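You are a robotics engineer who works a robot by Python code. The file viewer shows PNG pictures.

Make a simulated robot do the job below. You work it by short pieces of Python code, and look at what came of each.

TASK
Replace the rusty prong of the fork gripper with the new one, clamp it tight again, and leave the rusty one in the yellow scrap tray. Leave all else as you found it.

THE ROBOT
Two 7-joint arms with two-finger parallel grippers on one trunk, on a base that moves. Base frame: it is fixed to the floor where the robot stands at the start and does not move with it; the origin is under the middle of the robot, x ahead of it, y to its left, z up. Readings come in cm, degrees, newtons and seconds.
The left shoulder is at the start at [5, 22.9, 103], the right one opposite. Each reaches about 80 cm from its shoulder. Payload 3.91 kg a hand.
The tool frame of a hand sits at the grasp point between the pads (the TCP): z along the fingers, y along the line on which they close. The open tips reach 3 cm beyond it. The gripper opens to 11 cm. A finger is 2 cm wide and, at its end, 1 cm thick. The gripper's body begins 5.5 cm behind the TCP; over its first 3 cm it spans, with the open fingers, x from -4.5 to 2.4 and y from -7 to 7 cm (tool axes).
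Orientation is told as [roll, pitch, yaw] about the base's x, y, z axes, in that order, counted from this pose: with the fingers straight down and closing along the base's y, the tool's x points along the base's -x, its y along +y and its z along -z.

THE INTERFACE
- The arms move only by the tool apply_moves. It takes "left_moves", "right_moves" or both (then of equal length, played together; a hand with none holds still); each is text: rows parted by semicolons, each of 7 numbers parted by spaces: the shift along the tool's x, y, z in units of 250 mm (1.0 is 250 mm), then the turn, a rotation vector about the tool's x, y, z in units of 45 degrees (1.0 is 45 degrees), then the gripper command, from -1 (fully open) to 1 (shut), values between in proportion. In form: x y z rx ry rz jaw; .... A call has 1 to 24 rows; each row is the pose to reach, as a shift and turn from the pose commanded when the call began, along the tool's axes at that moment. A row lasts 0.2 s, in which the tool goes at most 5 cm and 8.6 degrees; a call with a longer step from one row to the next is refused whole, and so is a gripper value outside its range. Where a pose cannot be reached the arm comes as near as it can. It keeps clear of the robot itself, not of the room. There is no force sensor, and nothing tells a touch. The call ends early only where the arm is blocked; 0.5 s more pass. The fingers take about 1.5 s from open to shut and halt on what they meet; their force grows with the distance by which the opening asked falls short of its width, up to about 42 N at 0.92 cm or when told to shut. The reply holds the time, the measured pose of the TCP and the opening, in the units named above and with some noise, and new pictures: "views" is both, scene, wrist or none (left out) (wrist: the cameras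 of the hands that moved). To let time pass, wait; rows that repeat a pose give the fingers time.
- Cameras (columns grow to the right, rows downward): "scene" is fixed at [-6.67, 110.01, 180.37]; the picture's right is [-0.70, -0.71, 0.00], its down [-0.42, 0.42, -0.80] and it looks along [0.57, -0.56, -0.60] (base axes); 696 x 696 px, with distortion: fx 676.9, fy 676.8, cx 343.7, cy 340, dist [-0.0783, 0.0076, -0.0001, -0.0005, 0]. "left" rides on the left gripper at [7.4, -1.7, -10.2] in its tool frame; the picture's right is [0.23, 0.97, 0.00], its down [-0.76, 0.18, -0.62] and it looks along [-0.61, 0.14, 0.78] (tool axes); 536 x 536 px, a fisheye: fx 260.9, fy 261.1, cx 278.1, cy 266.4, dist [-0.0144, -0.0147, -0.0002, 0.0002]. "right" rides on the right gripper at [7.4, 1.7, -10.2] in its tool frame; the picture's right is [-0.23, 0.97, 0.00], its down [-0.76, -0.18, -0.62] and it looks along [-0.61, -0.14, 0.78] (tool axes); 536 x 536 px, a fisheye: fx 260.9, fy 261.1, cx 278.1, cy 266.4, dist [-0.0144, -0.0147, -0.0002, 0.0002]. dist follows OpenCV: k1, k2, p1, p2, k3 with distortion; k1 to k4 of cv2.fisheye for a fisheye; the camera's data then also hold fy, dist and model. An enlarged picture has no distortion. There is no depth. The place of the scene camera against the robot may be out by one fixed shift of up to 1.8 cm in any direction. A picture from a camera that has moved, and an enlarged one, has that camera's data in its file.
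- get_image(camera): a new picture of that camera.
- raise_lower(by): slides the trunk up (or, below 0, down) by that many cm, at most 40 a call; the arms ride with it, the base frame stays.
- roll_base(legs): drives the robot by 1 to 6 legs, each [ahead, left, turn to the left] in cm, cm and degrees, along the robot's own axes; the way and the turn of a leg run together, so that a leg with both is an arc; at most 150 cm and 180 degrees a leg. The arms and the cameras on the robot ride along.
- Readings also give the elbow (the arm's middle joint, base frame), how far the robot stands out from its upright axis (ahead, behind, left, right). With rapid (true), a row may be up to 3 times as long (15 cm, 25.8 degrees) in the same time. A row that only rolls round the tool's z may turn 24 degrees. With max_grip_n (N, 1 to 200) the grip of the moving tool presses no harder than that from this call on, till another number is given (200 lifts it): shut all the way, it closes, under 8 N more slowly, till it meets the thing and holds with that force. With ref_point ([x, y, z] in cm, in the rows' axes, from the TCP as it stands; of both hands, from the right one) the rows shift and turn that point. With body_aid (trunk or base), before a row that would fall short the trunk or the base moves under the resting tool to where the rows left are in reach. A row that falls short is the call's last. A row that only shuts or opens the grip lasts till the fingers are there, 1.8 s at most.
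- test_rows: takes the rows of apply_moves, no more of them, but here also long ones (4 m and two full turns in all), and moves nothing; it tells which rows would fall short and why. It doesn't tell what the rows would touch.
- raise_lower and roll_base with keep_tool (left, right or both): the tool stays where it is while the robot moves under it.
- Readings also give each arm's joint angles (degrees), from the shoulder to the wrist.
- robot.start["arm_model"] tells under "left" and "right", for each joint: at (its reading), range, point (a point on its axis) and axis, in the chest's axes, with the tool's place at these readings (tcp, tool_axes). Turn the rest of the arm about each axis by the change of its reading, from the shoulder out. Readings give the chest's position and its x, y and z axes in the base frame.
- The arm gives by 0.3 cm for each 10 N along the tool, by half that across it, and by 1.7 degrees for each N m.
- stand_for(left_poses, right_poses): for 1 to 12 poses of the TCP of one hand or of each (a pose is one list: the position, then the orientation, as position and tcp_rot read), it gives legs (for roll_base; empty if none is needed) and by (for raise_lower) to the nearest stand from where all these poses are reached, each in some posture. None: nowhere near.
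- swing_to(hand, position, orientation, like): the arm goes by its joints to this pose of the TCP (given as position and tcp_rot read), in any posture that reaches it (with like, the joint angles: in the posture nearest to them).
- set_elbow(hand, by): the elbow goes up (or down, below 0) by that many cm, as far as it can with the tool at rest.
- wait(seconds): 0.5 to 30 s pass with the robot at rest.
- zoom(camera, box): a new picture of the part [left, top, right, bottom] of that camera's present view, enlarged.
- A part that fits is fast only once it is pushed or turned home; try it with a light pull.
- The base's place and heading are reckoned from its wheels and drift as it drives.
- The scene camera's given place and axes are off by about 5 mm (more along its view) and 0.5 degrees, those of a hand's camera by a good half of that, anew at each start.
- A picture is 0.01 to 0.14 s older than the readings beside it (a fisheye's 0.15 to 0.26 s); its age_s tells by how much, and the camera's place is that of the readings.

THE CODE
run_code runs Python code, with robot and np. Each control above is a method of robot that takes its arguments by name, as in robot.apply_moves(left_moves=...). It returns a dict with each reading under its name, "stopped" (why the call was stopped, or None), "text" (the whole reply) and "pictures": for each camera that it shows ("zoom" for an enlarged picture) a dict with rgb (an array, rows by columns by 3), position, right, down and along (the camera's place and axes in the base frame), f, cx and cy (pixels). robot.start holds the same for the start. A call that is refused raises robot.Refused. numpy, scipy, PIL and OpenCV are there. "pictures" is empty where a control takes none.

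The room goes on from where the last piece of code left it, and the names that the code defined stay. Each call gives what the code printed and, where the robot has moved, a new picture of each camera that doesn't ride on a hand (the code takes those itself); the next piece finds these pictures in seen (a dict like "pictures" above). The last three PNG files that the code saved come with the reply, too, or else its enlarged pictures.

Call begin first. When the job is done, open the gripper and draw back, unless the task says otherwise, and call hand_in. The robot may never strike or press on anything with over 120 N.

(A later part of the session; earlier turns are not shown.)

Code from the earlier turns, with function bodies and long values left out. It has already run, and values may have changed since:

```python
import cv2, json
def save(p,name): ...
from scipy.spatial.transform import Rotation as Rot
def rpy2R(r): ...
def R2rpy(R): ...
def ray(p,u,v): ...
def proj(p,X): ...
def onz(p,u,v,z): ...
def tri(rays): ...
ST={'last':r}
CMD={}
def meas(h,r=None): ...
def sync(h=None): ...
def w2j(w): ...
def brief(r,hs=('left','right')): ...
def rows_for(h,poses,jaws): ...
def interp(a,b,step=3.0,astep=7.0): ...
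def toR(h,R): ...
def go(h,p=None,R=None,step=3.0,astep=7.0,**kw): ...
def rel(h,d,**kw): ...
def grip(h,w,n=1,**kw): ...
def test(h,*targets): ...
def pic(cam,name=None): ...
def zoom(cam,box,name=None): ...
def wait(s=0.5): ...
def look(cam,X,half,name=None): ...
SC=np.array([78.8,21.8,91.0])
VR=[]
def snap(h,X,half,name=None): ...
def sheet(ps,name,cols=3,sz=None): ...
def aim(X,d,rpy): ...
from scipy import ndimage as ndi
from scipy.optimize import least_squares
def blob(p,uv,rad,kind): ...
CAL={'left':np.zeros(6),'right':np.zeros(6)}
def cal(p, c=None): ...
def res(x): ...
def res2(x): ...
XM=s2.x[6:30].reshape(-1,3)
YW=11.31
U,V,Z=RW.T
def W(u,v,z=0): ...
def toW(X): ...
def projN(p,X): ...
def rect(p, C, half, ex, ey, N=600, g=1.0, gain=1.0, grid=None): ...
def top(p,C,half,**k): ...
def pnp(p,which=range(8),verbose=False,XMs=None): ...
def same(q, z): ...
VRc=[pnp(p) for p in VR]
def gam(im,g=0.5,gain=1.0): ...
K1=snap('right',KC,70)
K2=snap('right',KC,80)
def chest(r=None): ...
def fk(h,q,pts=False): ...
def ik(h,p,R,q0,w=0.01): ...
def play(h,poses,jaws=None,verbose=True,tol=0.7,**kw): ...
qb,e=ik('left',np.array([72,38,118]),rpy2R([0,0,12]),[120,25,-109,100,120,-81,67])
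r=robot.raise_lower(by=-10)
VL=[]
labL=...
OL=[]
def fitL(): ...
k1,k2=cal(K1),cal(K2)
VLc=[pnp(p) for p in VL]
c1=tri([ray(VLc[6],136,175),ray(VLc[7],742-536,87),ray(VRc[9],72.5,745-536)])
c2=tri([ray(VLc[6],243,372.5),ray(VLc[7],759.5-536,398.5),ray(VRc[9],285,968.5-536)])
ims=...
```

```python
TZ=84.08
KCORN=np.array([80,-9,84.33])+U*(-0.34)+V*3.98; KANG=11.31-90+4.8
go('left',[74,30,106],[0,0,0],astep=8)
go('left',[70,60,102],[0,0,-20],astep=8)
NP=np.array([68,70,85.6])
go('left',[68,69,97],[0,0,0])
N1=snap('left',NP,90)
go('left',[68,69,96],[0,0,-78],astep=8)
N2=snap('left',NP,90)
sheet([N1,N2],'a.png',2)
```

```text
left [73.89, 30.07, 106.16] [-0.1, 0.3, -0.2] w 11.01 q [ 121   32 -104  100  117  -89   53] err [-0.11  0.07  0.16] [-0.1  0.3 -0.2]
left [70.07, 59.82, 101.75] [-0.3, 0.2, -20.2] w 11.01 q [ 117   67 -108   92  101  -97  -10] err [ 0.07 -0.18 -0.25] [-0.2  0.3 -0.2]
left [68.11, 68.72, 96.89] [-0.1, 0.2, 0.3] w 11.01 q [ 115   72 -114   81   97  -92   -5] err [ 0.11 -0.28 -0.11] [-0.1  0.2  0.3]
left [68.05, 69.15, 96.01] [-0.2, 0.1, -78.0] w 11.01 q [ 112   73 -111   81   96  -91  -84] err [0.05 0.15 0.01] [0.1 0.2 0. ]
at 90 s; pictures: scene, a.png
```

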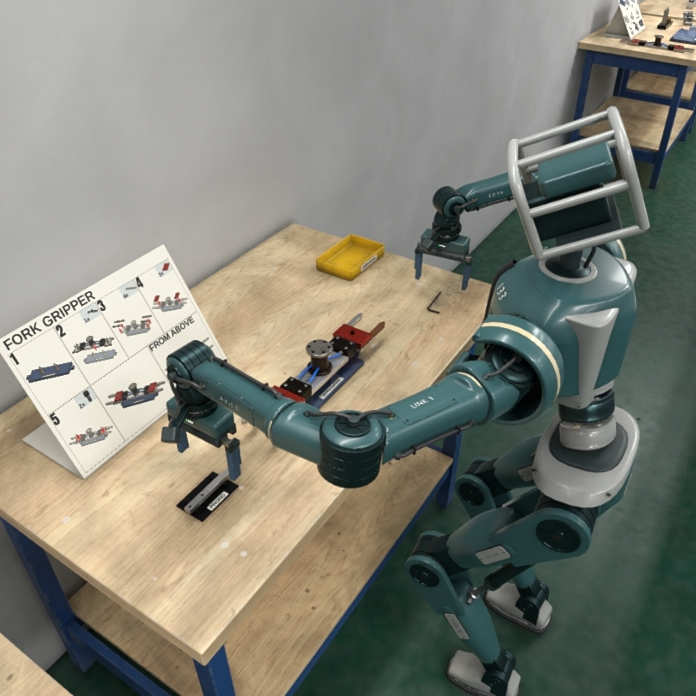

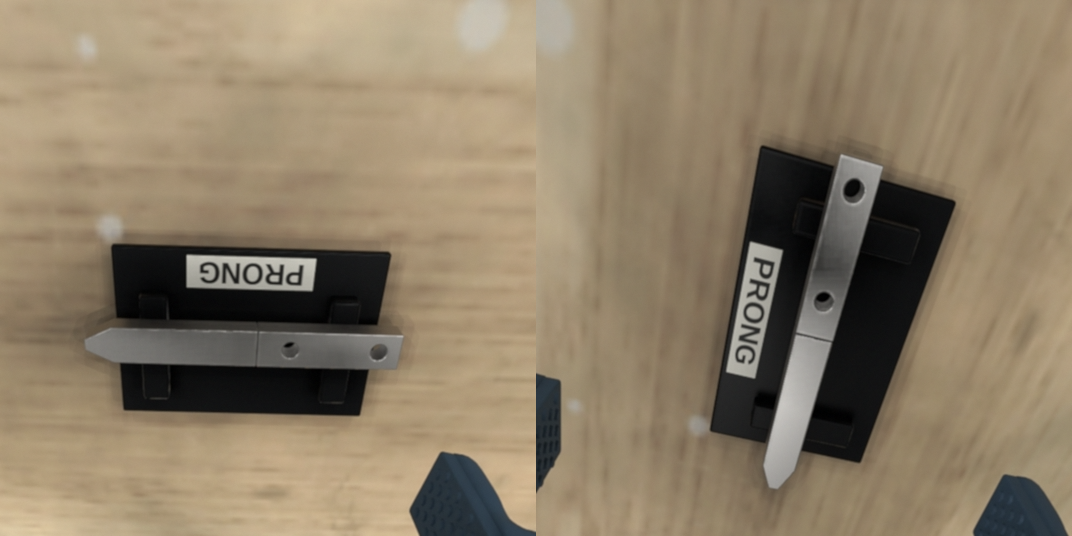

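```python
n1,n2=cal(N1),cal(N2)
H1,e1=tri([ray(n1,290.5,350),ray(n2,824-536,301.5)]); H2,e2=tri([ray(n1,378.5,351.5),ray(n2,853.5-536,190.5)]); T,e3=tri([ray(n1,85,345),ray(n2,774-536,488)])
print(H1,e1,H2,e2,T,e3,np.linalg.norm(H1-H2),np.linalg.norm(H1-T))
print('holder corner',tri([ray(n1,123.5,409),ray(n2,861-536,461)]),'rail',tri([ray(n1,170,398),ray(n2,853-536,417)]))
d=H2-T; print('dir',np.degrees(np.arctan2(d[1],d[0])))
sheet([top(n1,H1,7,grid=1,g=0.7),top(n2,H1,7,grid=1,g=0.7)],'a.png',2)
```

```text
[68.249 71.39  86.281] [0.009, 0.009] [67.607 74.506 86.261] [0.007, 0.007] [69.734 64.16  86.207] [0.008, 0.008] 3.181600049815067 7.3810111016639475
holder corner (array([73.073, 65.736, 84.144]), [0.016, 0.016]) rail (array([71.668, 67.586, 84.822]), [0.137, 0.137])
dir 101.61650439840882
at 90 s; pictures: a.png
```

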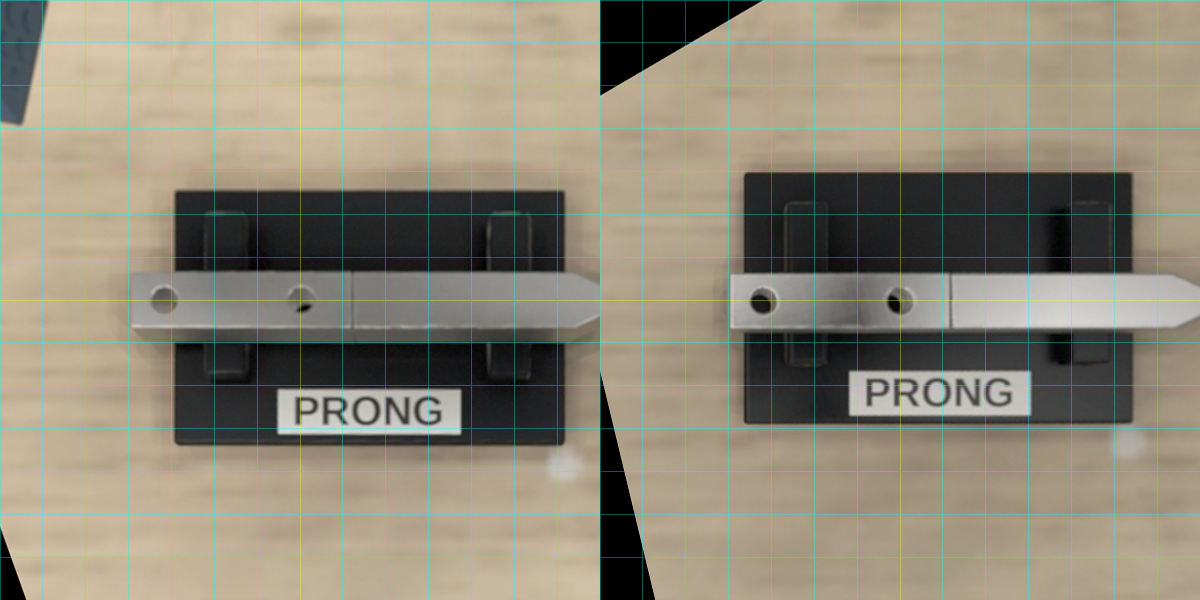

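```python
dn=(H2-T); dn[2]=0; dn/=np.linalg.norm(dn)
GP=H1-dn*2.5
go('left',[GP[0],GP[1],93],[0,0,11.6-90])
grip('left',4.0); grip('right',4.0)
def tool(p,X):
    t,R=p['tcp']; return t+R@np.array(X,float)
def totool(p,X):
    t,R=p['tcp']; return (np.array(X)-t)@R
def snapT(h,X,half,name=None):
    wait(0.5); t,R=meas(h); p=look(h,t+R@np.array(X,float),half,name); p['tcp']=meas(h); p['h']=h; return p
F1=snapT('left',[0,0,2],75); F2=snapT('right',[0,0,2],75)
ims=[F1['rgb'],F2['rgb']]
f1,f2=cal(F1),cal(F2)
ims2=[rect(f1,tool(f1,[0,2.0,2]),2,f1['tcp'][1][:,0],f1['tcp'][1][:,2],N=536,grid=0.5,g=0.6),rect(f2,tool(f2,[0,-2.0,2]),2,f2['tcp'][1][:,0],f2['tcp'][1][:,2],N=536,grid=0.5,g=0.6)]
sheet(ims+ims2,'a.png',2)
```

```text
left [68.59, 69.13, 92.77] [-0.3, 0.1, -78.4] w 11.01 q [ 108   71 -113   80   96  -86  -84] err [-0.16  0.19 -0.23] [0.  0.3 0. ]
left [68.6, 69.14, 92.74] [-0.3, 0.1, -78.4] w 4.05 q [ 108   71 -113   80   96  -85  -84] err [-0.15  0.2  -0.26] [0.  0.3 0. ]
right [77.98, -9.01, 93.85] [0.4, -0.1, -69.6] w 4.01 q [ 117   66 -118  121  -83   82  -45] err [-0.04 -0.06 -0.12] [-0.   0.   0.1]
at 94 s; pictures: scene, a.png
```

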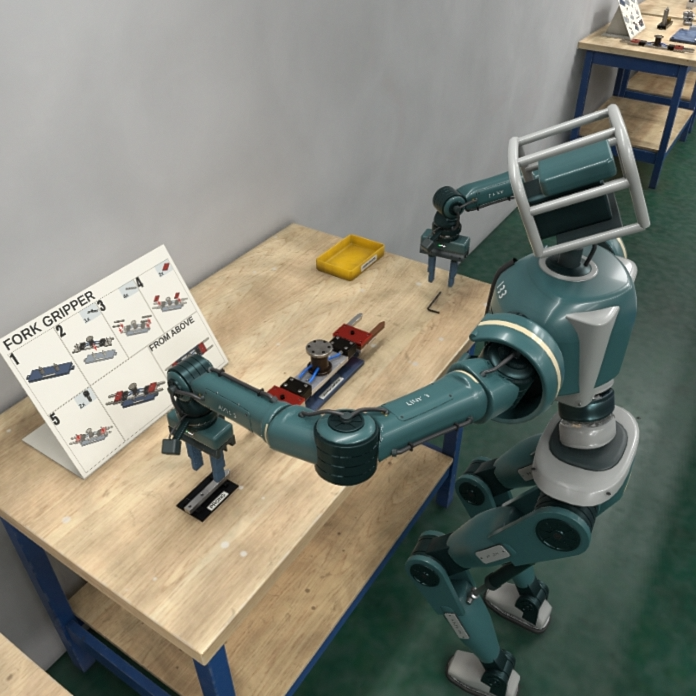

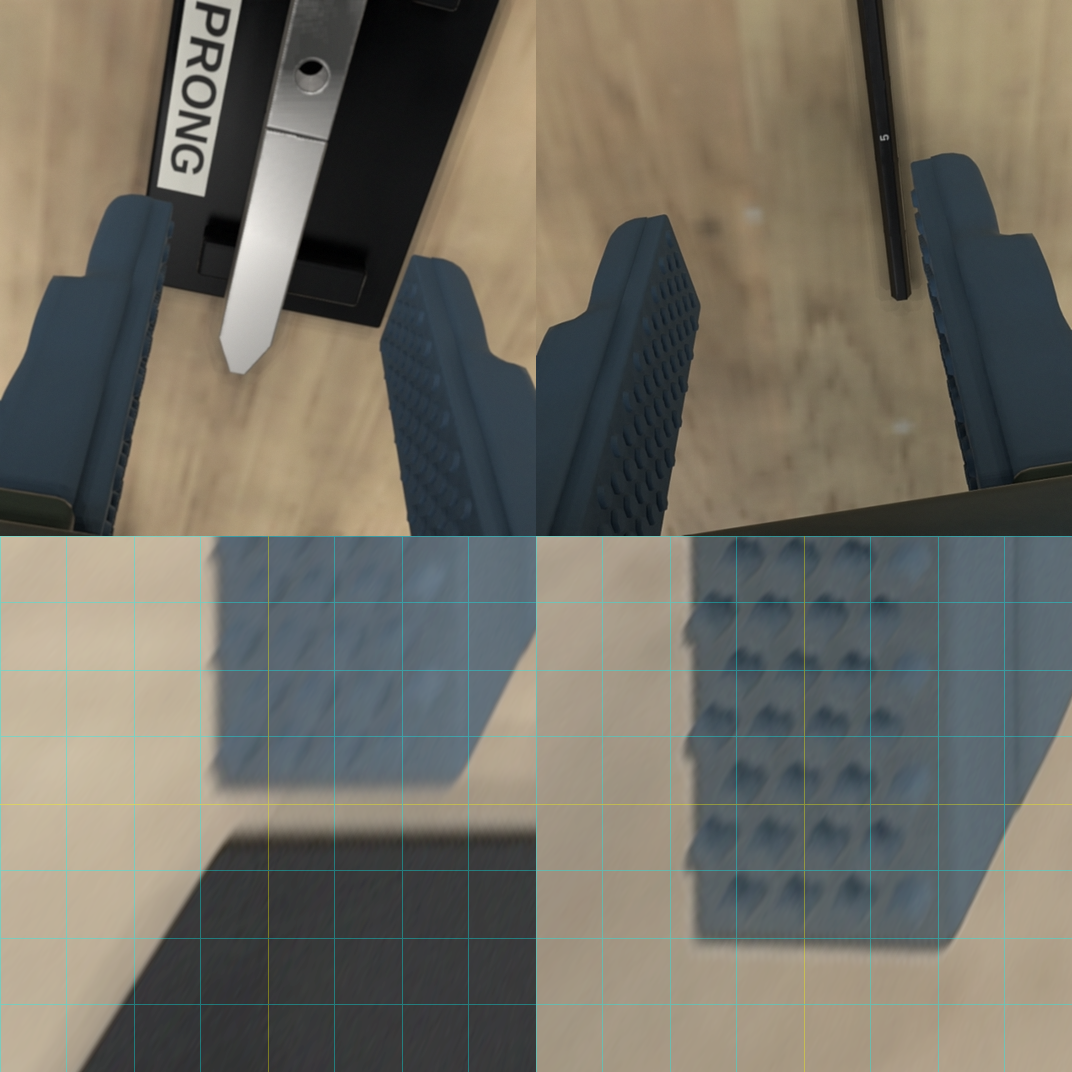

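```python
FF={'left':[F1],'right':[F2]}
for h in ('left','right'):
    for w in (7,1):
        grip(h,w,verbose=False); p=snapT(h,[0,0,2],100 if w>4 else 50); p['w']=ST['last'][h+'_gripper_width']; FF[h].append(p)
F1['w']=4.05;F2['w']=4.01
sheet(FF['left'][1:]+FF['right'][1:],'a.png',2)
print([p['w'] for p in FF['left']+FF['right']])
```

```text
[4.05, 6.92, 1.02, 4.01, 7.02, 0.98]
at 100 s; pictures: scene, a.png
```

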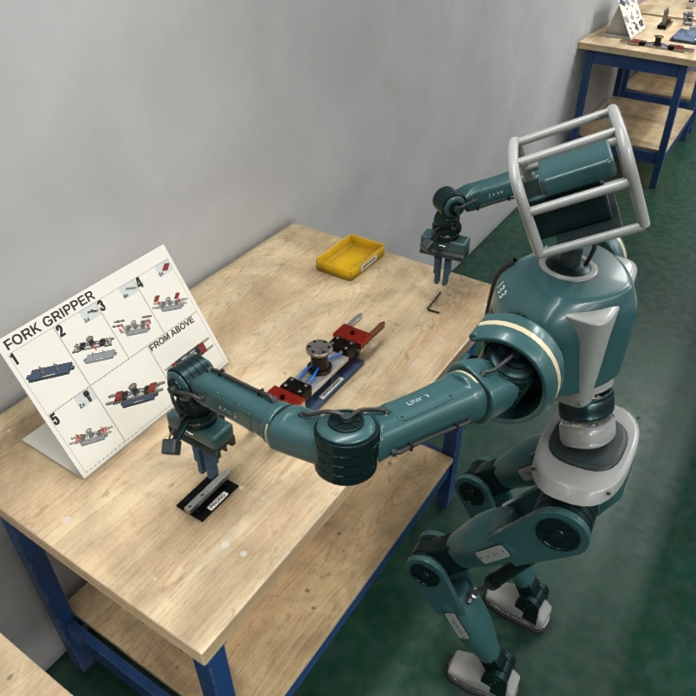

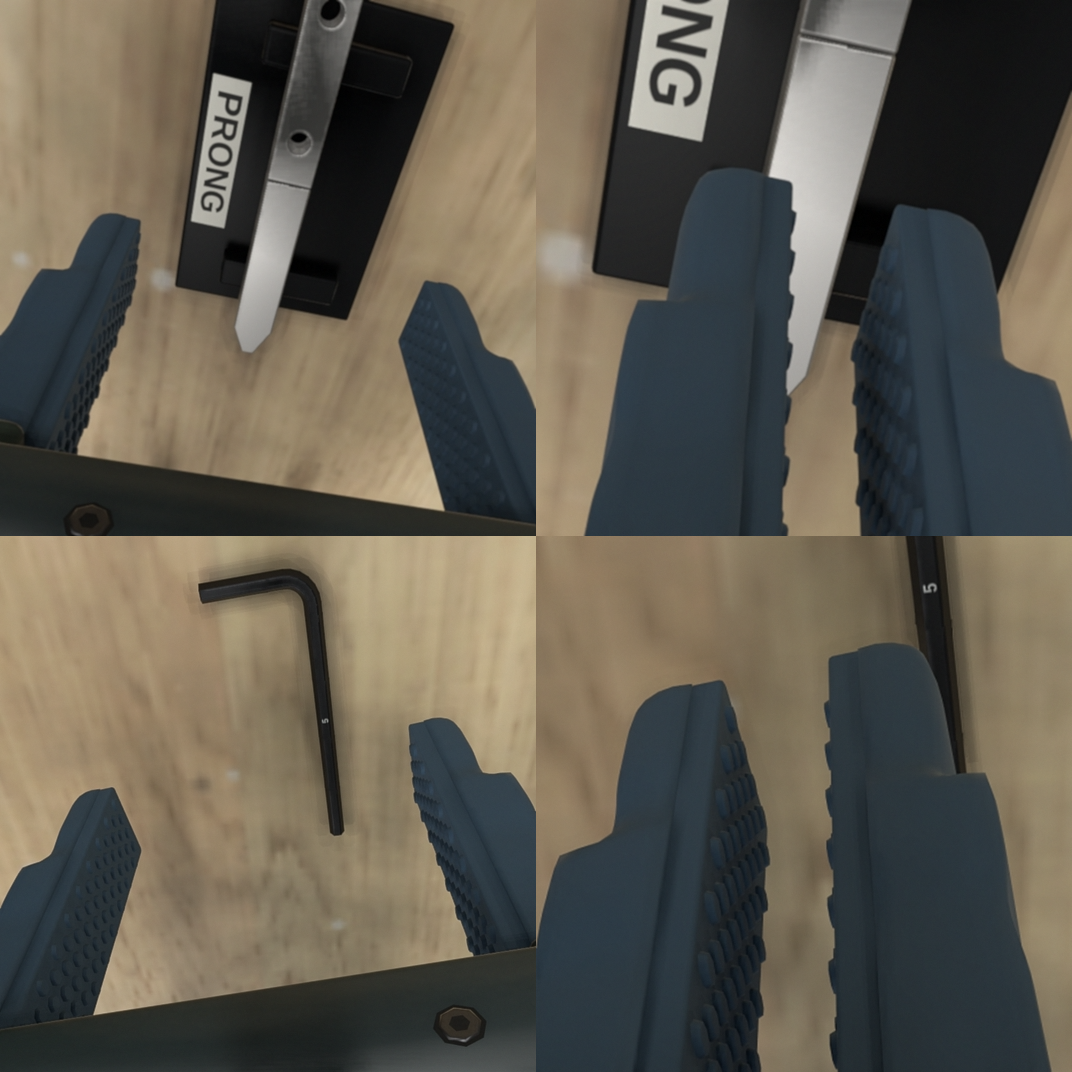

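```python
fl={'left':{'neg':[(173,204),(141,219),(793-536,182)],'pos':[(413,255),(426,281),(896-536,204)],'far':[(380,343),(399,340),(853-536,340)]},
    'right':{'neg':[(667-536,214),(114,787-536),(724-536,680-536)],'pos':[(911-536,162),(408,724-536),(829-536,656-536)],'far':[(699-536,305),(141,851-536),(767-536,842-536)]}}
for h in fl:
    for k,sg in (('neg',-1),('pos',1),('far',1 if h=='left' else -1)):
        rays=[]
        for p,uv in zip(FF[h],fl[h][k]):
            o,d=ray(cal(p),*uv); t,R=p['tcp']; rays.append(((o-t)@R-np.array([0,sg*p['w']/2,0]),d@R))
        print(h,k,tri(rays))
    print(totool(p,p['position']),totool(p,cal(p)['position']))
```

```text
left neg (array([0.958, 0.143, 2.818]), [0.015, 0.025, 0.012])
left pos (array([0.988, 0.237, 2.667]), [0.003, 0.017, 0.02])
left far (array([-0.835,  0.201,  2.637]), [0.038, 0.023, 0.059])
[  7.262  -1.527 -10.279] [  7.435  -1.567 -10.122]
right neg (array([1.086, 0.03 , 3.052]), [0.006, 0.008, 0.013])
right pos (array([1.026, 0.199, 3.152]), [0.011, 0.008, 0.011])
right far (array([-0.877, -0.018,  3.005]), [0.079, 0.035, 0.113])
[  7.424   1.835 -10.07 ] [ 7.271  2.031 -9.953]
at 100 s; pictures: none, as the robot has not moved
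```

```python
for i in range(10):
    r=wait(0.5 if i<7 else 3)
    out=[]
    for h in ('left','right'):
        p=pic(h); t,R=meas(h); out+= [t,(p['position']-t)@R]
    print(r['t'],*out,r['chest position'])
print([totool(p,p['position']) for p in VR+VL])
```

```text
100.9 [68.6  69.14 92.74] [  7.262  -1.527 -10.279] [77.98 -9.01 93.85] [  7.424   1.835 -10.07 ] [34.61, 10.06, 111.34]
101.4 [68.6  69.14 92.74] [  7.262  -1.527 -10.279] [77.98 -9.01 93.84] [  7.424   1.835 -10.08 ] [34.61, 10.06, 111.34]
102.0 [68.59 69.14 92.74] [  7.26   -1.517 -10.28 ] [77.98 -9.01 93.85] [  7.424   1.835 -10.07 ] [34.61, 10.06, 111.34]
102.5 [68.6  69.14 92.74] [  7.262  -1.527 -10.279] [77.98 -9.01 93.84] [  7.424   1.835 -10.08 ] [34.61, 10.06, 111.34]
103.0 [68.6  69.14 92.74] [  7.262  -1.527 -10.279] [77.98 -9.01 93.85] [  7.424   1.835 -10.07 ] [34.61, 10.06, 111.34]
103.5 [68.6  69.14 92.74] [  7.272  -1.525 -10.279] [77.98 -9.01 93.85] [  7.424   1.835 -10.07 ] [34.61, 10.06, 111.34]
104.0 [68.6  69.14 92.74] [  7.262  -1.527 -10.279] [77.98 -9.01 93.84] [  7.424   1.835 -10.08 ] [34.61, 10.06, 111.34]
107.0 [68.6  69.14 92.74] [  7.262  -1.527 -10.279] [77.98 -9.01 93.85] [  7.424   1.835 -10.07 ] [34.61, 10.06, 111.34]
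110.0 [68.6  69.14 92.74] [  7.262  -1.527 -10.279] [77.98 -9.01 93.84] [  7.424   1.835 -10.08 ] [34.61, 10.06, 111.34]
113.0 [68.6  69.14 92.74] [  7.262  -1.527 -10.279] [77.98 -9.01 93.85] [  7.424   1.835 -10.07 ] [34.61, 10.06, 111.34]
[array([  7.366,   1.742, -10.167]), array([  7.284,   1.694, -10.237]), array([  7.367,   1.664, -10.16 ]), array([  7.295,   1.728, -10.193]), array([  7.361,   1.62 , -10.196]), array([  7.378,   1.688, -10.25 ]), array([  7.344,   1.708, -10.411]), array([  7.305,   1.675, -10.314]), array([  7.53 ,   1.535, -10.069]), array([  7.339,   1.713, -10.2  ]), array([  7.388,   1.769, -10.165]), array([  7.301,  -1.744, -10.326]), array([  7.387,  -1.767, -10.373]), array([  7.373,  -1.75 , -10.442]), array([  7.297,  -1.656, -10.259]), array([  7.369,  -1.664, -10.256]), array([  7.425,  -1.841, -10.37 ]), array([  7.436,  -1.755, -10.266]), array([  7.407,  -1.777, -10.153])]
at 113 s; pictures: scene
```

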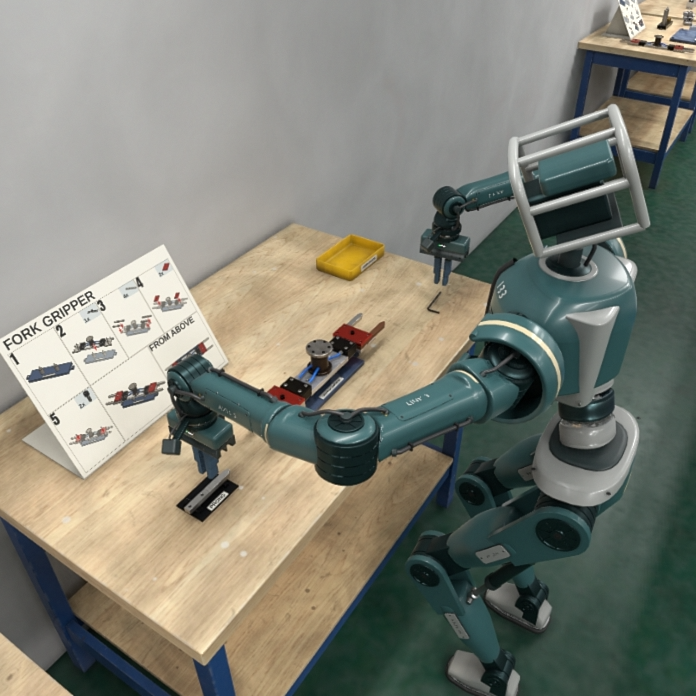

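```python
def mount(h):
    s=1 if h=='left' else -1; a=np.radians(13); b=np.arccos(0.7816)
    pos=np.array([7.6*np.cos(a),-s*7.6*np.sin(a),-10.2]); e=np.array([np.cos(a),-s*np.sin(a),0])
    al=-e*np.sin(b)+np.array([0,0,np.cos(b)]); rt=np.array([s*np.sin(a),np.cos(a),0]); dn_=np.cross(al,rt)
    return pos,np.array([rt,dn_,al]).T
MNT={h:mount(h) for h in ('left','right')}; print(MNT['left'])
def camA(p):
    A=np.array([p['right'],p['down'],p['along']],float).T; u_,_,vt=np.linalg.svd(A); return u_@vt
def tcp_raw(p,h=None):
    pos,A=MNT[h or p['h']]; R=camA(p)@A.T; return np.array(p['position'])-R@pos,R
def tcp_of(q):   # q: calibrated (or pnp) camera
    h=q['h']; pos,A=MNT[h]; c=CAL[h]; pos=pos+A@c[:3]; A=A@Rot.from_rotvec(c[3:],degrees=True).as_matrix()
    R=camA(q)@A.T; return np.array(q['position'])-R@pos,R
def where(h,pr=True):
    t,R=tcp_raw(pic(h),h); e=t-CMD[h][0]; er=Rot.from_matrix(R@CMD[h][1].T).as_rotvec(degrees=True)
    if pr: print(h,'cam-tcp',t.round(2),R2rpy(R).round(1),'err',e.round(2),er.round(2))
    return t,R
def snap(h,X,half,name=None,w=0.5):
    if w: wait(w)
    p=look(h,X,half,name); p['h']=h; p['tcp']=tcp_raw(p); p['w']=ST['last'][h+'_gripper_width']; return p
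def snapT(h,X,half,name=None,w=0.5):
    if w: wait(w)
    t,R=where(h,False); return snap(h,t+R@np.array(X,float),half,name,0)
where('left'); where('right')
grip('left',3.6)
go('left',[GP[0],GP[1],90],step=1.5); where('left')
go('left',[GP[0],GP[1],88.35],step=0.7); where('left')
p=snapT('left',[1,0,2],90,'a.png'); where('left')
```

```text
(array([  7.405,  -1.71 , -10.2  ]), array([[ 0.225, -0.762, -0.608],
       [ 0.974,  0.176,  0.14 ],
       [ 0.   , -0.624,  0.782]]))
left cam-tcp [68.83 69.04 92.82] [ -0.3   0.1 -78.2] err [ 0.08  0.1  -0.18] [0.03 0.29 0.16]
right cam-tcp [78.04 -8.96 93.73] [  0.3  -0.1 -69.9] err [ 0.02 -0.01 -0.24] [-0.05  0.12 -0.16]
left [68.6, 69.14, 92.74] [-0.3, 0.1, -78.4] w 3.62 q [ 108   71 -113   80   96  -85  -84] err [-0.15  0.2  -0.26] [0.  0.3 0. ]
left [68.71, 68.99, 89.84] [-0.3, 0.1, -78.4] w 3.62 q [ 104   71 -113   80   96  -81  -84] err [-0.04  0.05 -0.16] [0.  0.3 0. ]
left cam-tcp [68.81 68.95 89.89] [ -0.3   0.2 -78.3] err [ 0.06  0.01 -0.11] [0.08 0.37 0.13]
left [68.61, 69.03, 88.24] [-0.3, 0.1, -78.4] w 3.62 q [ 102   71 -113   79   96  -79  -84] err [-0.14  0.09 -0.11] [0.  0.3 0. ]
left cam-tcp [68.65 68.86 88.35] [ -0.3   0.2 -78.2] err [-0.1  -0.08  0.  ] [0.1  0.31 0.18]
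left cam-tcp [68.62 68.86 88.34] [ -0.3   0.2 -78.2] err [-0.13 -0.08 -0.01] [0.1  0.3  0.19]
at 116 s; pictures: scene, a.png
```

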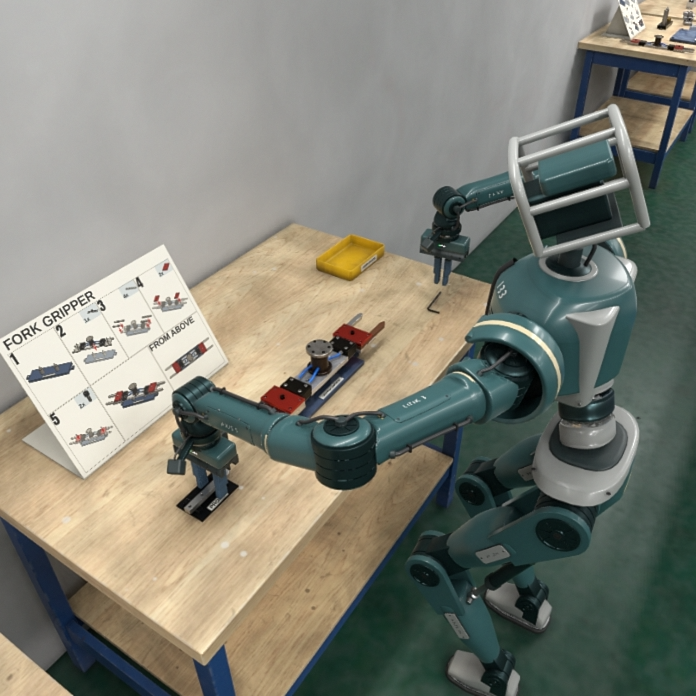

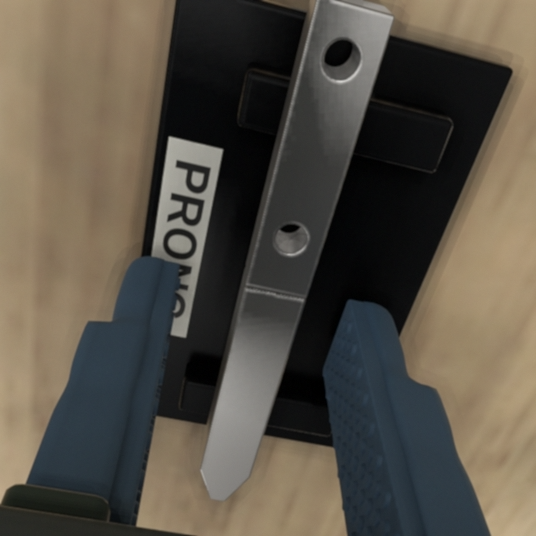

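```python
grip('left',0,max_grip_n=30); wait(0.5); print(ST['last']['left_gripper_width'])
G0=snapT('left',[1,0,2],90); where('left')
rel('left',[0,0,2],step=0.7); rel('left',[0,0,12],step=3)
G1=snapT('left',[1,0,2],90); print(ST['last']['left_gripper_width'])
def sweep(pa,pb,C,half,zs):
    out=[]
    for z in zs:
        C2=[C[0],C[1],z]; a=top(pa,C2,half,N=120).astype(float).mean(2); b=top(pb,C2,half,N=120).astype(float).mean(2)
        if a.min()<5 or b.min()<5: out.append(-1); continue
        a=ndi.gaussian_filter(a,1)-ndi.gaussian_filter(a,12); b=ndi.gaussian_filter(b,1)-ndi.gaussian_filter(b,12)
        out.append((a*b).sum()/np.sqrt((a*a).sum()*(b*b).sum()))
    k=int(np.argmax(out)); return round(zs[k],2),round(out[k],2)
zs=np.arange(83,85,0.03)
print('key',sweep(k1,k2,[74.5,-10,84],2,zs),sweep(k1,k2,[84,-8,84],2,zs))
print('holder',sweep(n1,n2,[63,66,84],1.5,zs))
for i,j in ((1,9),(0,9),(0,2),(9,8)):
    print('front',i,j,sweep(VRc[i],VRc[j],W(-7.5,0),1.5,zs))
print(sweep(VLc[0],VLc[6],W(-7.5,-1),1.2,zs),sweep(VLc[1],VLc[4],W(-7.5,0),1.5,zs))
sheet([G0,G1],'a.png',2)
```

```text
left [68.59, 69.04, 88.24] [-0.3, 0.1, -78.4] w 1.23 q [ 102   71 -113   80   96  -79  -84] err [-0.16  0.1  -0.11] [0.  0.3 0. ]
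1.23
left cam-tcp [68.62 68.86 88.35] [ -0.3   0.2 -78.2] err [-0.13 -0.08  0.  ] [0.1 0.3 0.2]
left [68.69, 69.07, 90.3] [-0.2, 0.1, -78.4] w 1.23 q [ 104   71 -112   80   96  -82  -84] err [-0.06  0.13 -0.05] [0.1 0.2 0. ]
left [68.52, 69.32, 102.69] [-0.2, 0.1, -78.4] w 1.23 q [ 118   69 -108   76   97 -100  -85] err [-0.23  0.38  0.34] [0.1 0.2 0. ]
1.23
key (np.float64(83.0), -1) (np.float64(83.66), np.float64(0.84))
holder (np.float64(84.11), np.float64(0.97))
front 1 9 (np.float64(83.0), -1)
front 0 9 (np.float64(83.0), -1)
front 0 2 (np.float64(83.0), -1)
front 9 8 (np.float64(83.0), -1)
(np.float64(83.0), -1) (np.float64(83.0), -1)
at 121 s; pictures: scene, a.png
```

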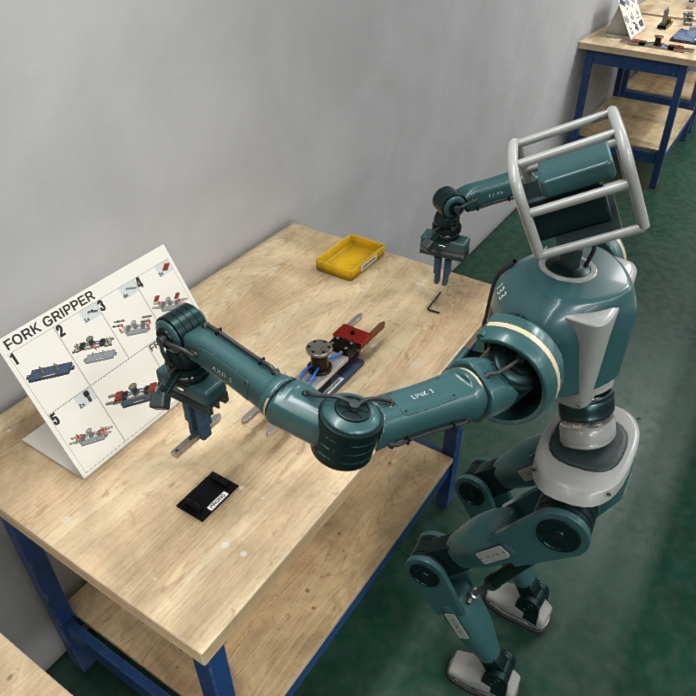

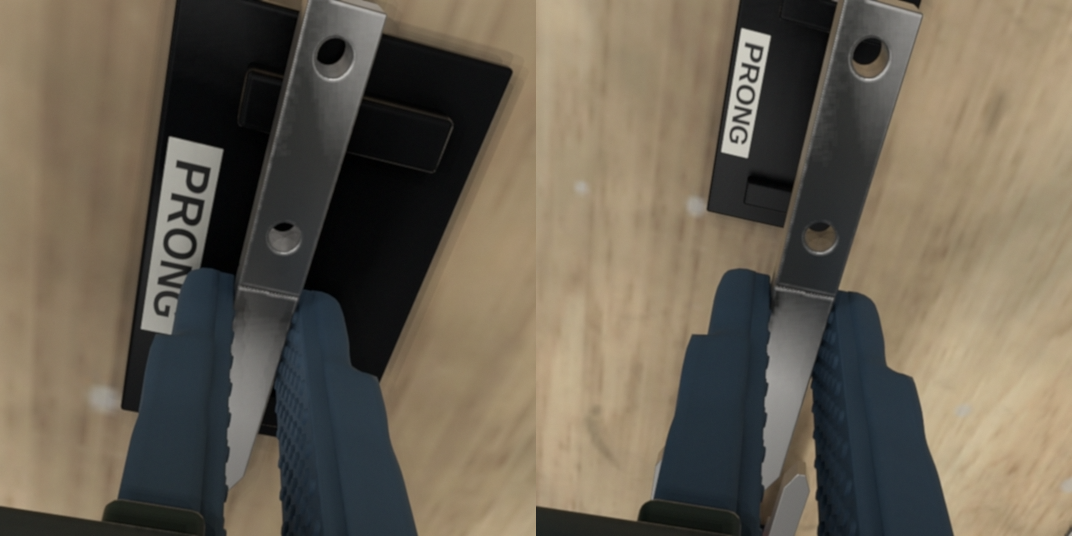

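```python
PL=W(-10.5,1.5)
go('left',list(W(-10.5,20)[:2])+[103],[0,0,YW-90],step=3)
go('left',list(W(-10.5,-3)[:2])+[99],step=3)
Ta=snap('left',[*W(-9,3)[:2],84],110)
go('left',list(W(-14,5)[:2])+[97],step=2)
Tb=snap('left',[*W(-9,3)[:2],84],110)
go('left',list(PL[:2])+[92],step=2)
Tc=snap('left',[*W(-9,3)[:2],84],130)
ta,tb,tc=cal(Ta),cal(Tb),cal(Tc)
sheet([top(x,[*W(-9,3)[:2],84],10,N=500,grid=2) for x in (ta,tb,tc)]+[cv2.resize(x['rgb'],(500,500)) for x in (Ta,Tb,Tc)],'a.png')
```

```text
left [64.98, 38.9, 102.82] [-0.2, 0.1, -78.4] w 1.23 q [ 123   56 -106  122  112  -91  -27] err [ 0.01 -0.29 -0.18] [0.1 0.2 0.3]
left [69.61, 16.81, 98.67] [-0.3, 0.1, -78.4] w 1.23 q [ 114   14 -102  107  112  -78   -2] err [ 0.13  0.18 -0.33] [0.  0.3 0.3]
left [64.48, 23.82, 96.86] [-0.2, 0.0, -78.4] w 1.23 q [ 116   29 -106  125  108  -75   -1] err [-0.    0.03 -0.14] [-0.   0.2  0.3]
left [68.6, 21.02, 91.85] [-0.3, 0.0, -78.4] w 1.23 q [ 109   20 -110  114  102  -71   -2] err [ 0.   -0.03 -0.15] [-0.1  0.3  0.3]
at 130 s; pictures: scene, a.png
```

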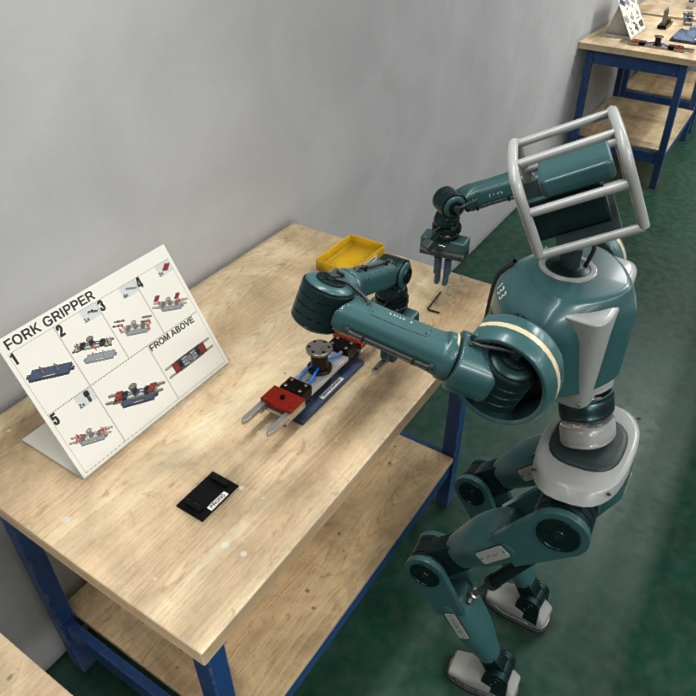

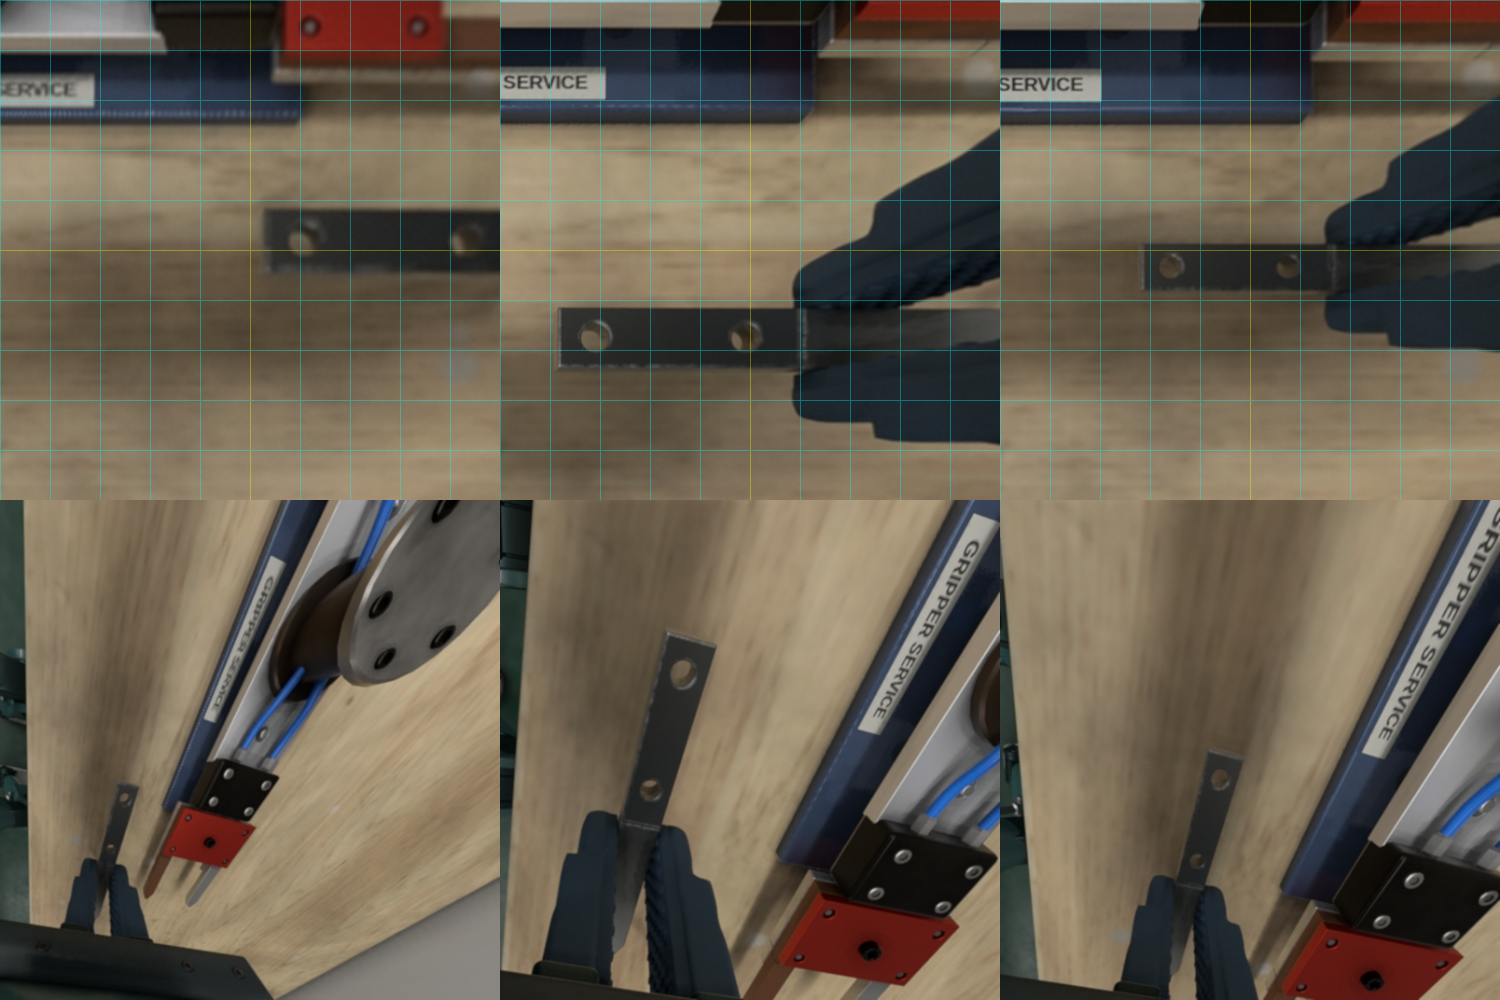

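```python
print(tri([ray(VRc[9],15,301),ray(VRc[4],445,950-536),ray(VRc[3],1351-1072,513),ray(VRc[6],1324-1072,1049-536),ray(VLc[5],1323-1072,1023-536)]))
zs=np.arange(83,85,0.03)
print(sweep(ta,tb,W(-5.8,1),1.3,zs),sweep(ta,tc,W(-5.8,1),1.3,zs),sweep(ta,tc,W(-14,-5),1.2,zs))
go('left',list(PL[:2])+[88.0],step=1.0); wait(); where('left')
Td=snapT('left',[1,0,2],90,'a.png')
```

```text
(array([78.443, 15.202, 84.091]), [0.181, 0.043, 0.119, 0.146, 0.124])
(np.float64(84.11), np.float64(0.85)) (np.float64(84.14), np.float64(0.79)) (np.float64(83.48), np.float64(0.69))
left [68.59, 20.96, 88.01] [-0.3, 0.1, -78.4] w 1.23 q [ 105   19 -113  114   96  -68    0] err [-0.01 -0.09  0.01] [0.  0.3 0.3]
left cam-tcp [68.51 20.94 88.03] [ -0.2  -0.  -78.3] err [-0.09 -0.1   0.03] [-0.08  0.24  0.42]
at 132 s; pictures: scene, a.png
```

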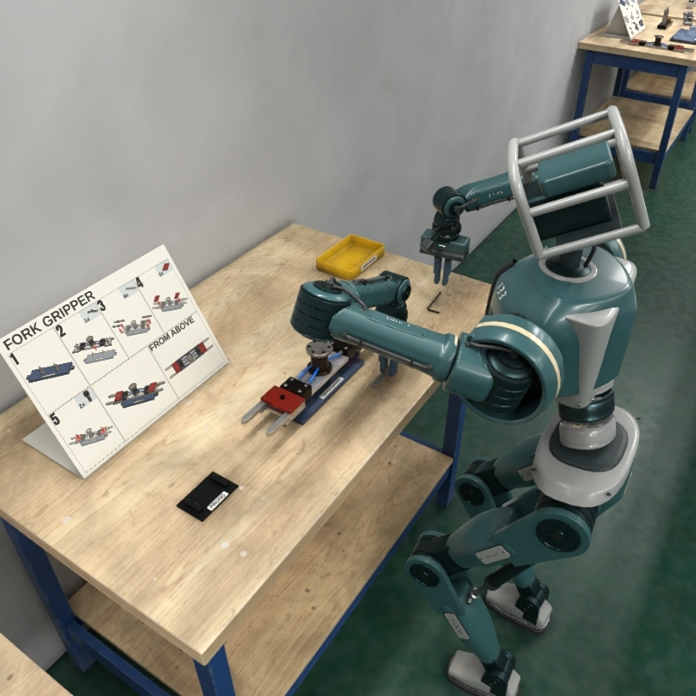

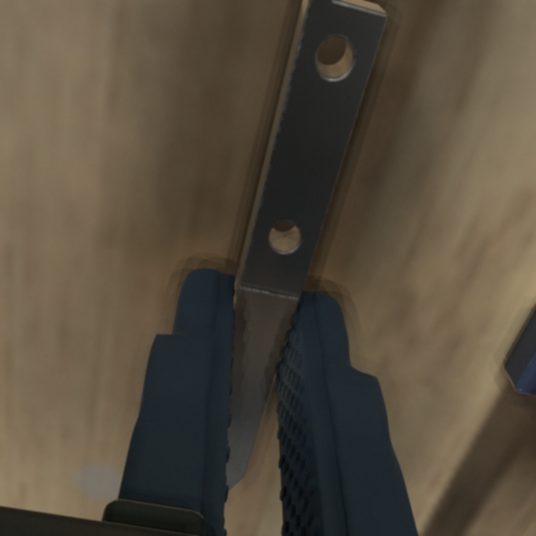

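```python
for z in (87.6,87.4,87.3,87.2,87.1,87.0):
    go('left',list(PL[:2])+[z],step=0.3,verbose=False); wait(); t,R=where('left'); print('    ',ST['last']['left_position'],ST['last']['chest position'])
    if t[2]-z>0.17: break
Te=snapT('left',[1,0,2],90,'a.png')
```

```text
left cam-tcp [68.56 20.94 87.54] [ -0.3   0.1 -78.2] err [-0.04 -0.11 -0.06] [0.03 0.28 0.51]
     [68.65, 21.06, 87.44] [34.61, 10.09, 111.04]
left cam-tcp [68.59 21.01 87.29] [ -0.3   0.2 -78.3] err [-0.01 -0.04 -0.11] [0.13 0.29 0.41]
     [68.51, 21.2, 87.28] [34.61, 10.09, 111.04]
left cam-tcp [68.59 21.07 87.2 ] [ -0.3   0.2 -78.4] err [-0.01  0.02 -0.1 ] [0.1  0.35 0.31]
     [68.64, 21.19, 87.28] [34.61, 10.09, 111.04]
left cam-tcp [68.63 21.07 87.12] [ -0.3   0.1 -78.1] err [ 0.03  0.02 -0.08] [0.03 0.3  0.55]
     [68.56, 21.11, 87.01] [34.61, 10.09, 111.04]
left cam-tcp [68.65 20.9  87.08] [ -0.2   0.2 -78.3] err [ 0.05 -0.15 -0.02] [0.12 0.19 0.41]
     [68.57, 21.02, 87.13] [34.6, 10.09, 111.04]
left cam-tcp [68.66 20.89 87.08] [ -0.1   0.1 -78.3] err [ 0.06 -0.16  0.08] [0.08 0.16 0.4 ]
     [68.57, 21.01, 87.13] [34.59, 10.09, 111.04]
at 139 s; pictures: scene, a.png
```

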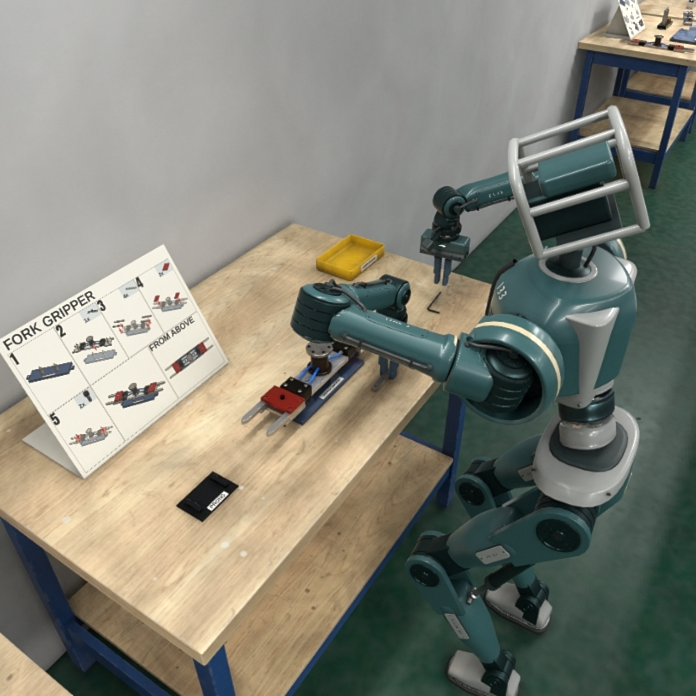

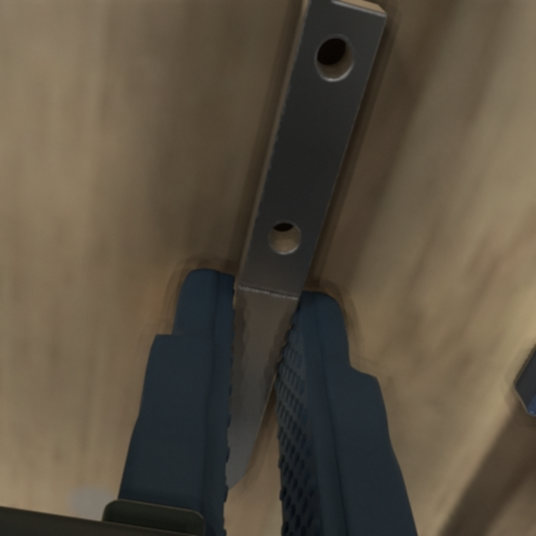

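```python
TZ=84.02
rel('left',[0,0,0.1],verbose=False)
grip('left',3.6)
rel('left',[0,0,6],step=1.5)
NPa=snap('left',[*W(-10.5,3)[:2],85.1],100,'a.png')
rel('left',[0,0,10],step=3)
go('left',list(W(-8,18)[:2])+[108],[0,0,12.5],astep=8)
CH=Rot.from_euler('z',12.5,degrees=True).as_matrix(); CB=np.array([34.6,10.07,0])
def C(f,l,z): return CB+CH@np.array([f,l,z],float)
def hand_poses(K,l,s,Rr,L,opt,dR=2.78,dL=2.5):
    # K key corner, l along the long arm, s along the short arm
    n=np.cross(l,s)
    RL=np.array([-l,n,s]).T
    RR=np.array([-l,-s,n]).T if opt==1 else np.array([l,s,n]).T
    return (K+l*L-s*dL,RL),(K+l*Rr-n*dR,RR)
l=CH@[1,0,0]; s_=CH@np.array([0,-1,-1])/np.sqrt(2)
for opt,Rr,L in ((1,8,4.5),(2,1.9,5.4)):
    (pL,RL),(pR,RR)=hand_poses(C(38,0,104),l,s_,Rr,L,opt)
    print(opt,pL,R2rpy(RL),pR,R2rpy(RR))
    print(ik('left',pL,RL,ST['last']['left_joint angles']),ik('right',pR,RR,list(ST['last']['right_joint angles'][:6])+[-100 if opt==1 else 70]))
```

```text
left [68.56, 21.03, 87.13] [-0.3, 0.0, -78.4] w 3.64 q [ 104   18 -114  114   95  -67    0] err [-0.04 -0.02  0.03] [-0.1  0.3  0.3]
left [68.62, 21.04, 92.93] [-0.2, 0.0, -78.5] w 3.64 q [ 110   21 -108  115  103  -73   -2] err [ 0.02 -0.01 -0.17] [-0.   0.2  0.2]
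left [68.73, 21.21, 103.16] [-0.3, 0.0, -78.4] w 3.64 q [ 119   22 -100  110  116  -83   -7] err [0.13 0.16 0.06] [-0.1  0.3  0.3]
left [67.81, 37.69, 107.8] [0.0, 0.1, 12.6] w 3.64 q [ 136   47 -115  113  121  -89   59] err [-0.   -0.03 -0.2 ] [-0.   0.1  0.1]
1 [ 75.71   20.995 105.768] [-45.    0.   12.5] [ 79.935  18.107 105.966] [45.   0.  12.5]
(array([ 112.5,   40.7, -102.6,  108.1,  130.7,  -47.5,   55. ]), 0.0) (array([ 100.9,   38.6,  -89.2,   99.7,  -56.8,   56.9, -124.1]), 0.0)
2 [ 76.589  21.189 105.768] [-45.    0.   12.5] [ 73.98   16.787 105.966] [ -45.    -0.  -167.5]
(array([ 111.8,   40. , -102.3,  106. ,  131.3,  -48.3,   53.7]), 0.0) (array([105.6,  43.8, -92.5, 114.1, -58.7,  51. ,  64.6]), 0.0)
at 146 s; pictures: scene, a.png
```

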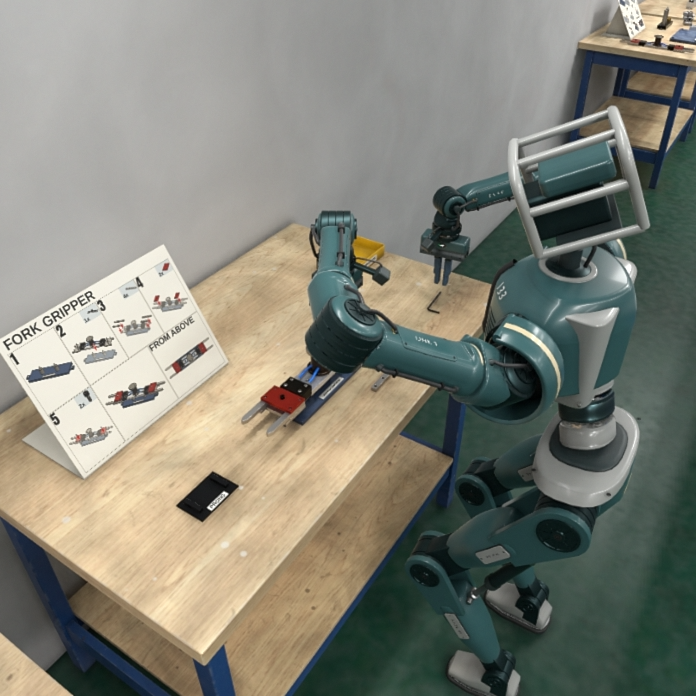

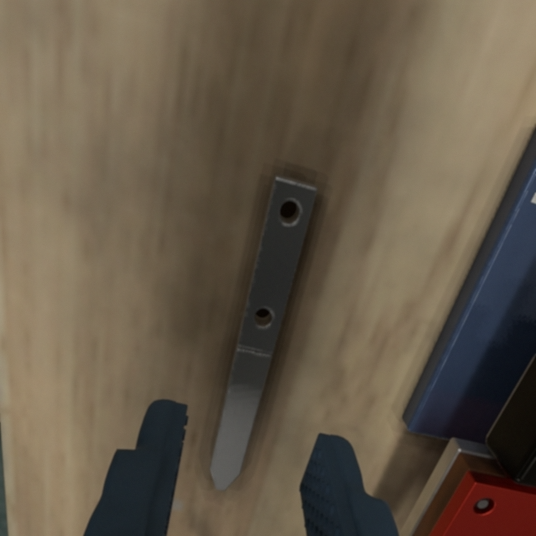

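```python
KH=C(38,0,104)
(pL,RL),(pR,RR)=hand_poses(KH,l,s_,8.0,4.6,1)
grip('left',2.6,verbose=False); grip('right',0.6,verbose=False)
go('left',pL-RL[:,2]*10,RL,astep=8)
rel('right',[0,0,10])
go('right',pR,RR,astep=8)
test('left',(pL-RL[:,2]*3,RL),(pL,RL))
go('left',pL-RL[:,2]*5,RL,step=1.5)
wait(); pic('left','a.png'); pic('right','b.png'); look('scene',KH+[0,0,8],70,'c.png')
```

```text
left [74.28, 27.92, 113.0] [-44.9, 0.3, 12.5] w 2.64 q [ 122   49 -102  104  141  -61   48] err [0.   0.   0.16] [ 0.   0.3 -0. ]
right [78.43, -8.75, 103.8] [0.3, -0.2, -69.6] w 0.59 q [ 126   63 -111  116  -71   94  -47] err [ 0.41  0.2  -0.17] [-0.1  0.1  0.1]
right [80.21, 18.02, 106.06] [45.2, 0.4, 12.1] w 0.59 q [ 100   39  -89   99  -57   57 -124] err [ 0.27 -0.09  0.09] [ 0.1  0.4 -0.4]
every row is in reach
left [75.08, 24.48, 109.11] [-44.9, 0.3, 12.6] w 2.64 q [ 117   45 -104  107  137  -53   51] err [ 0.04  0.01 -0.19] [0.  0.3 0.1]
at 155 s; pictures: scene, a.png, b.png, c.png
```

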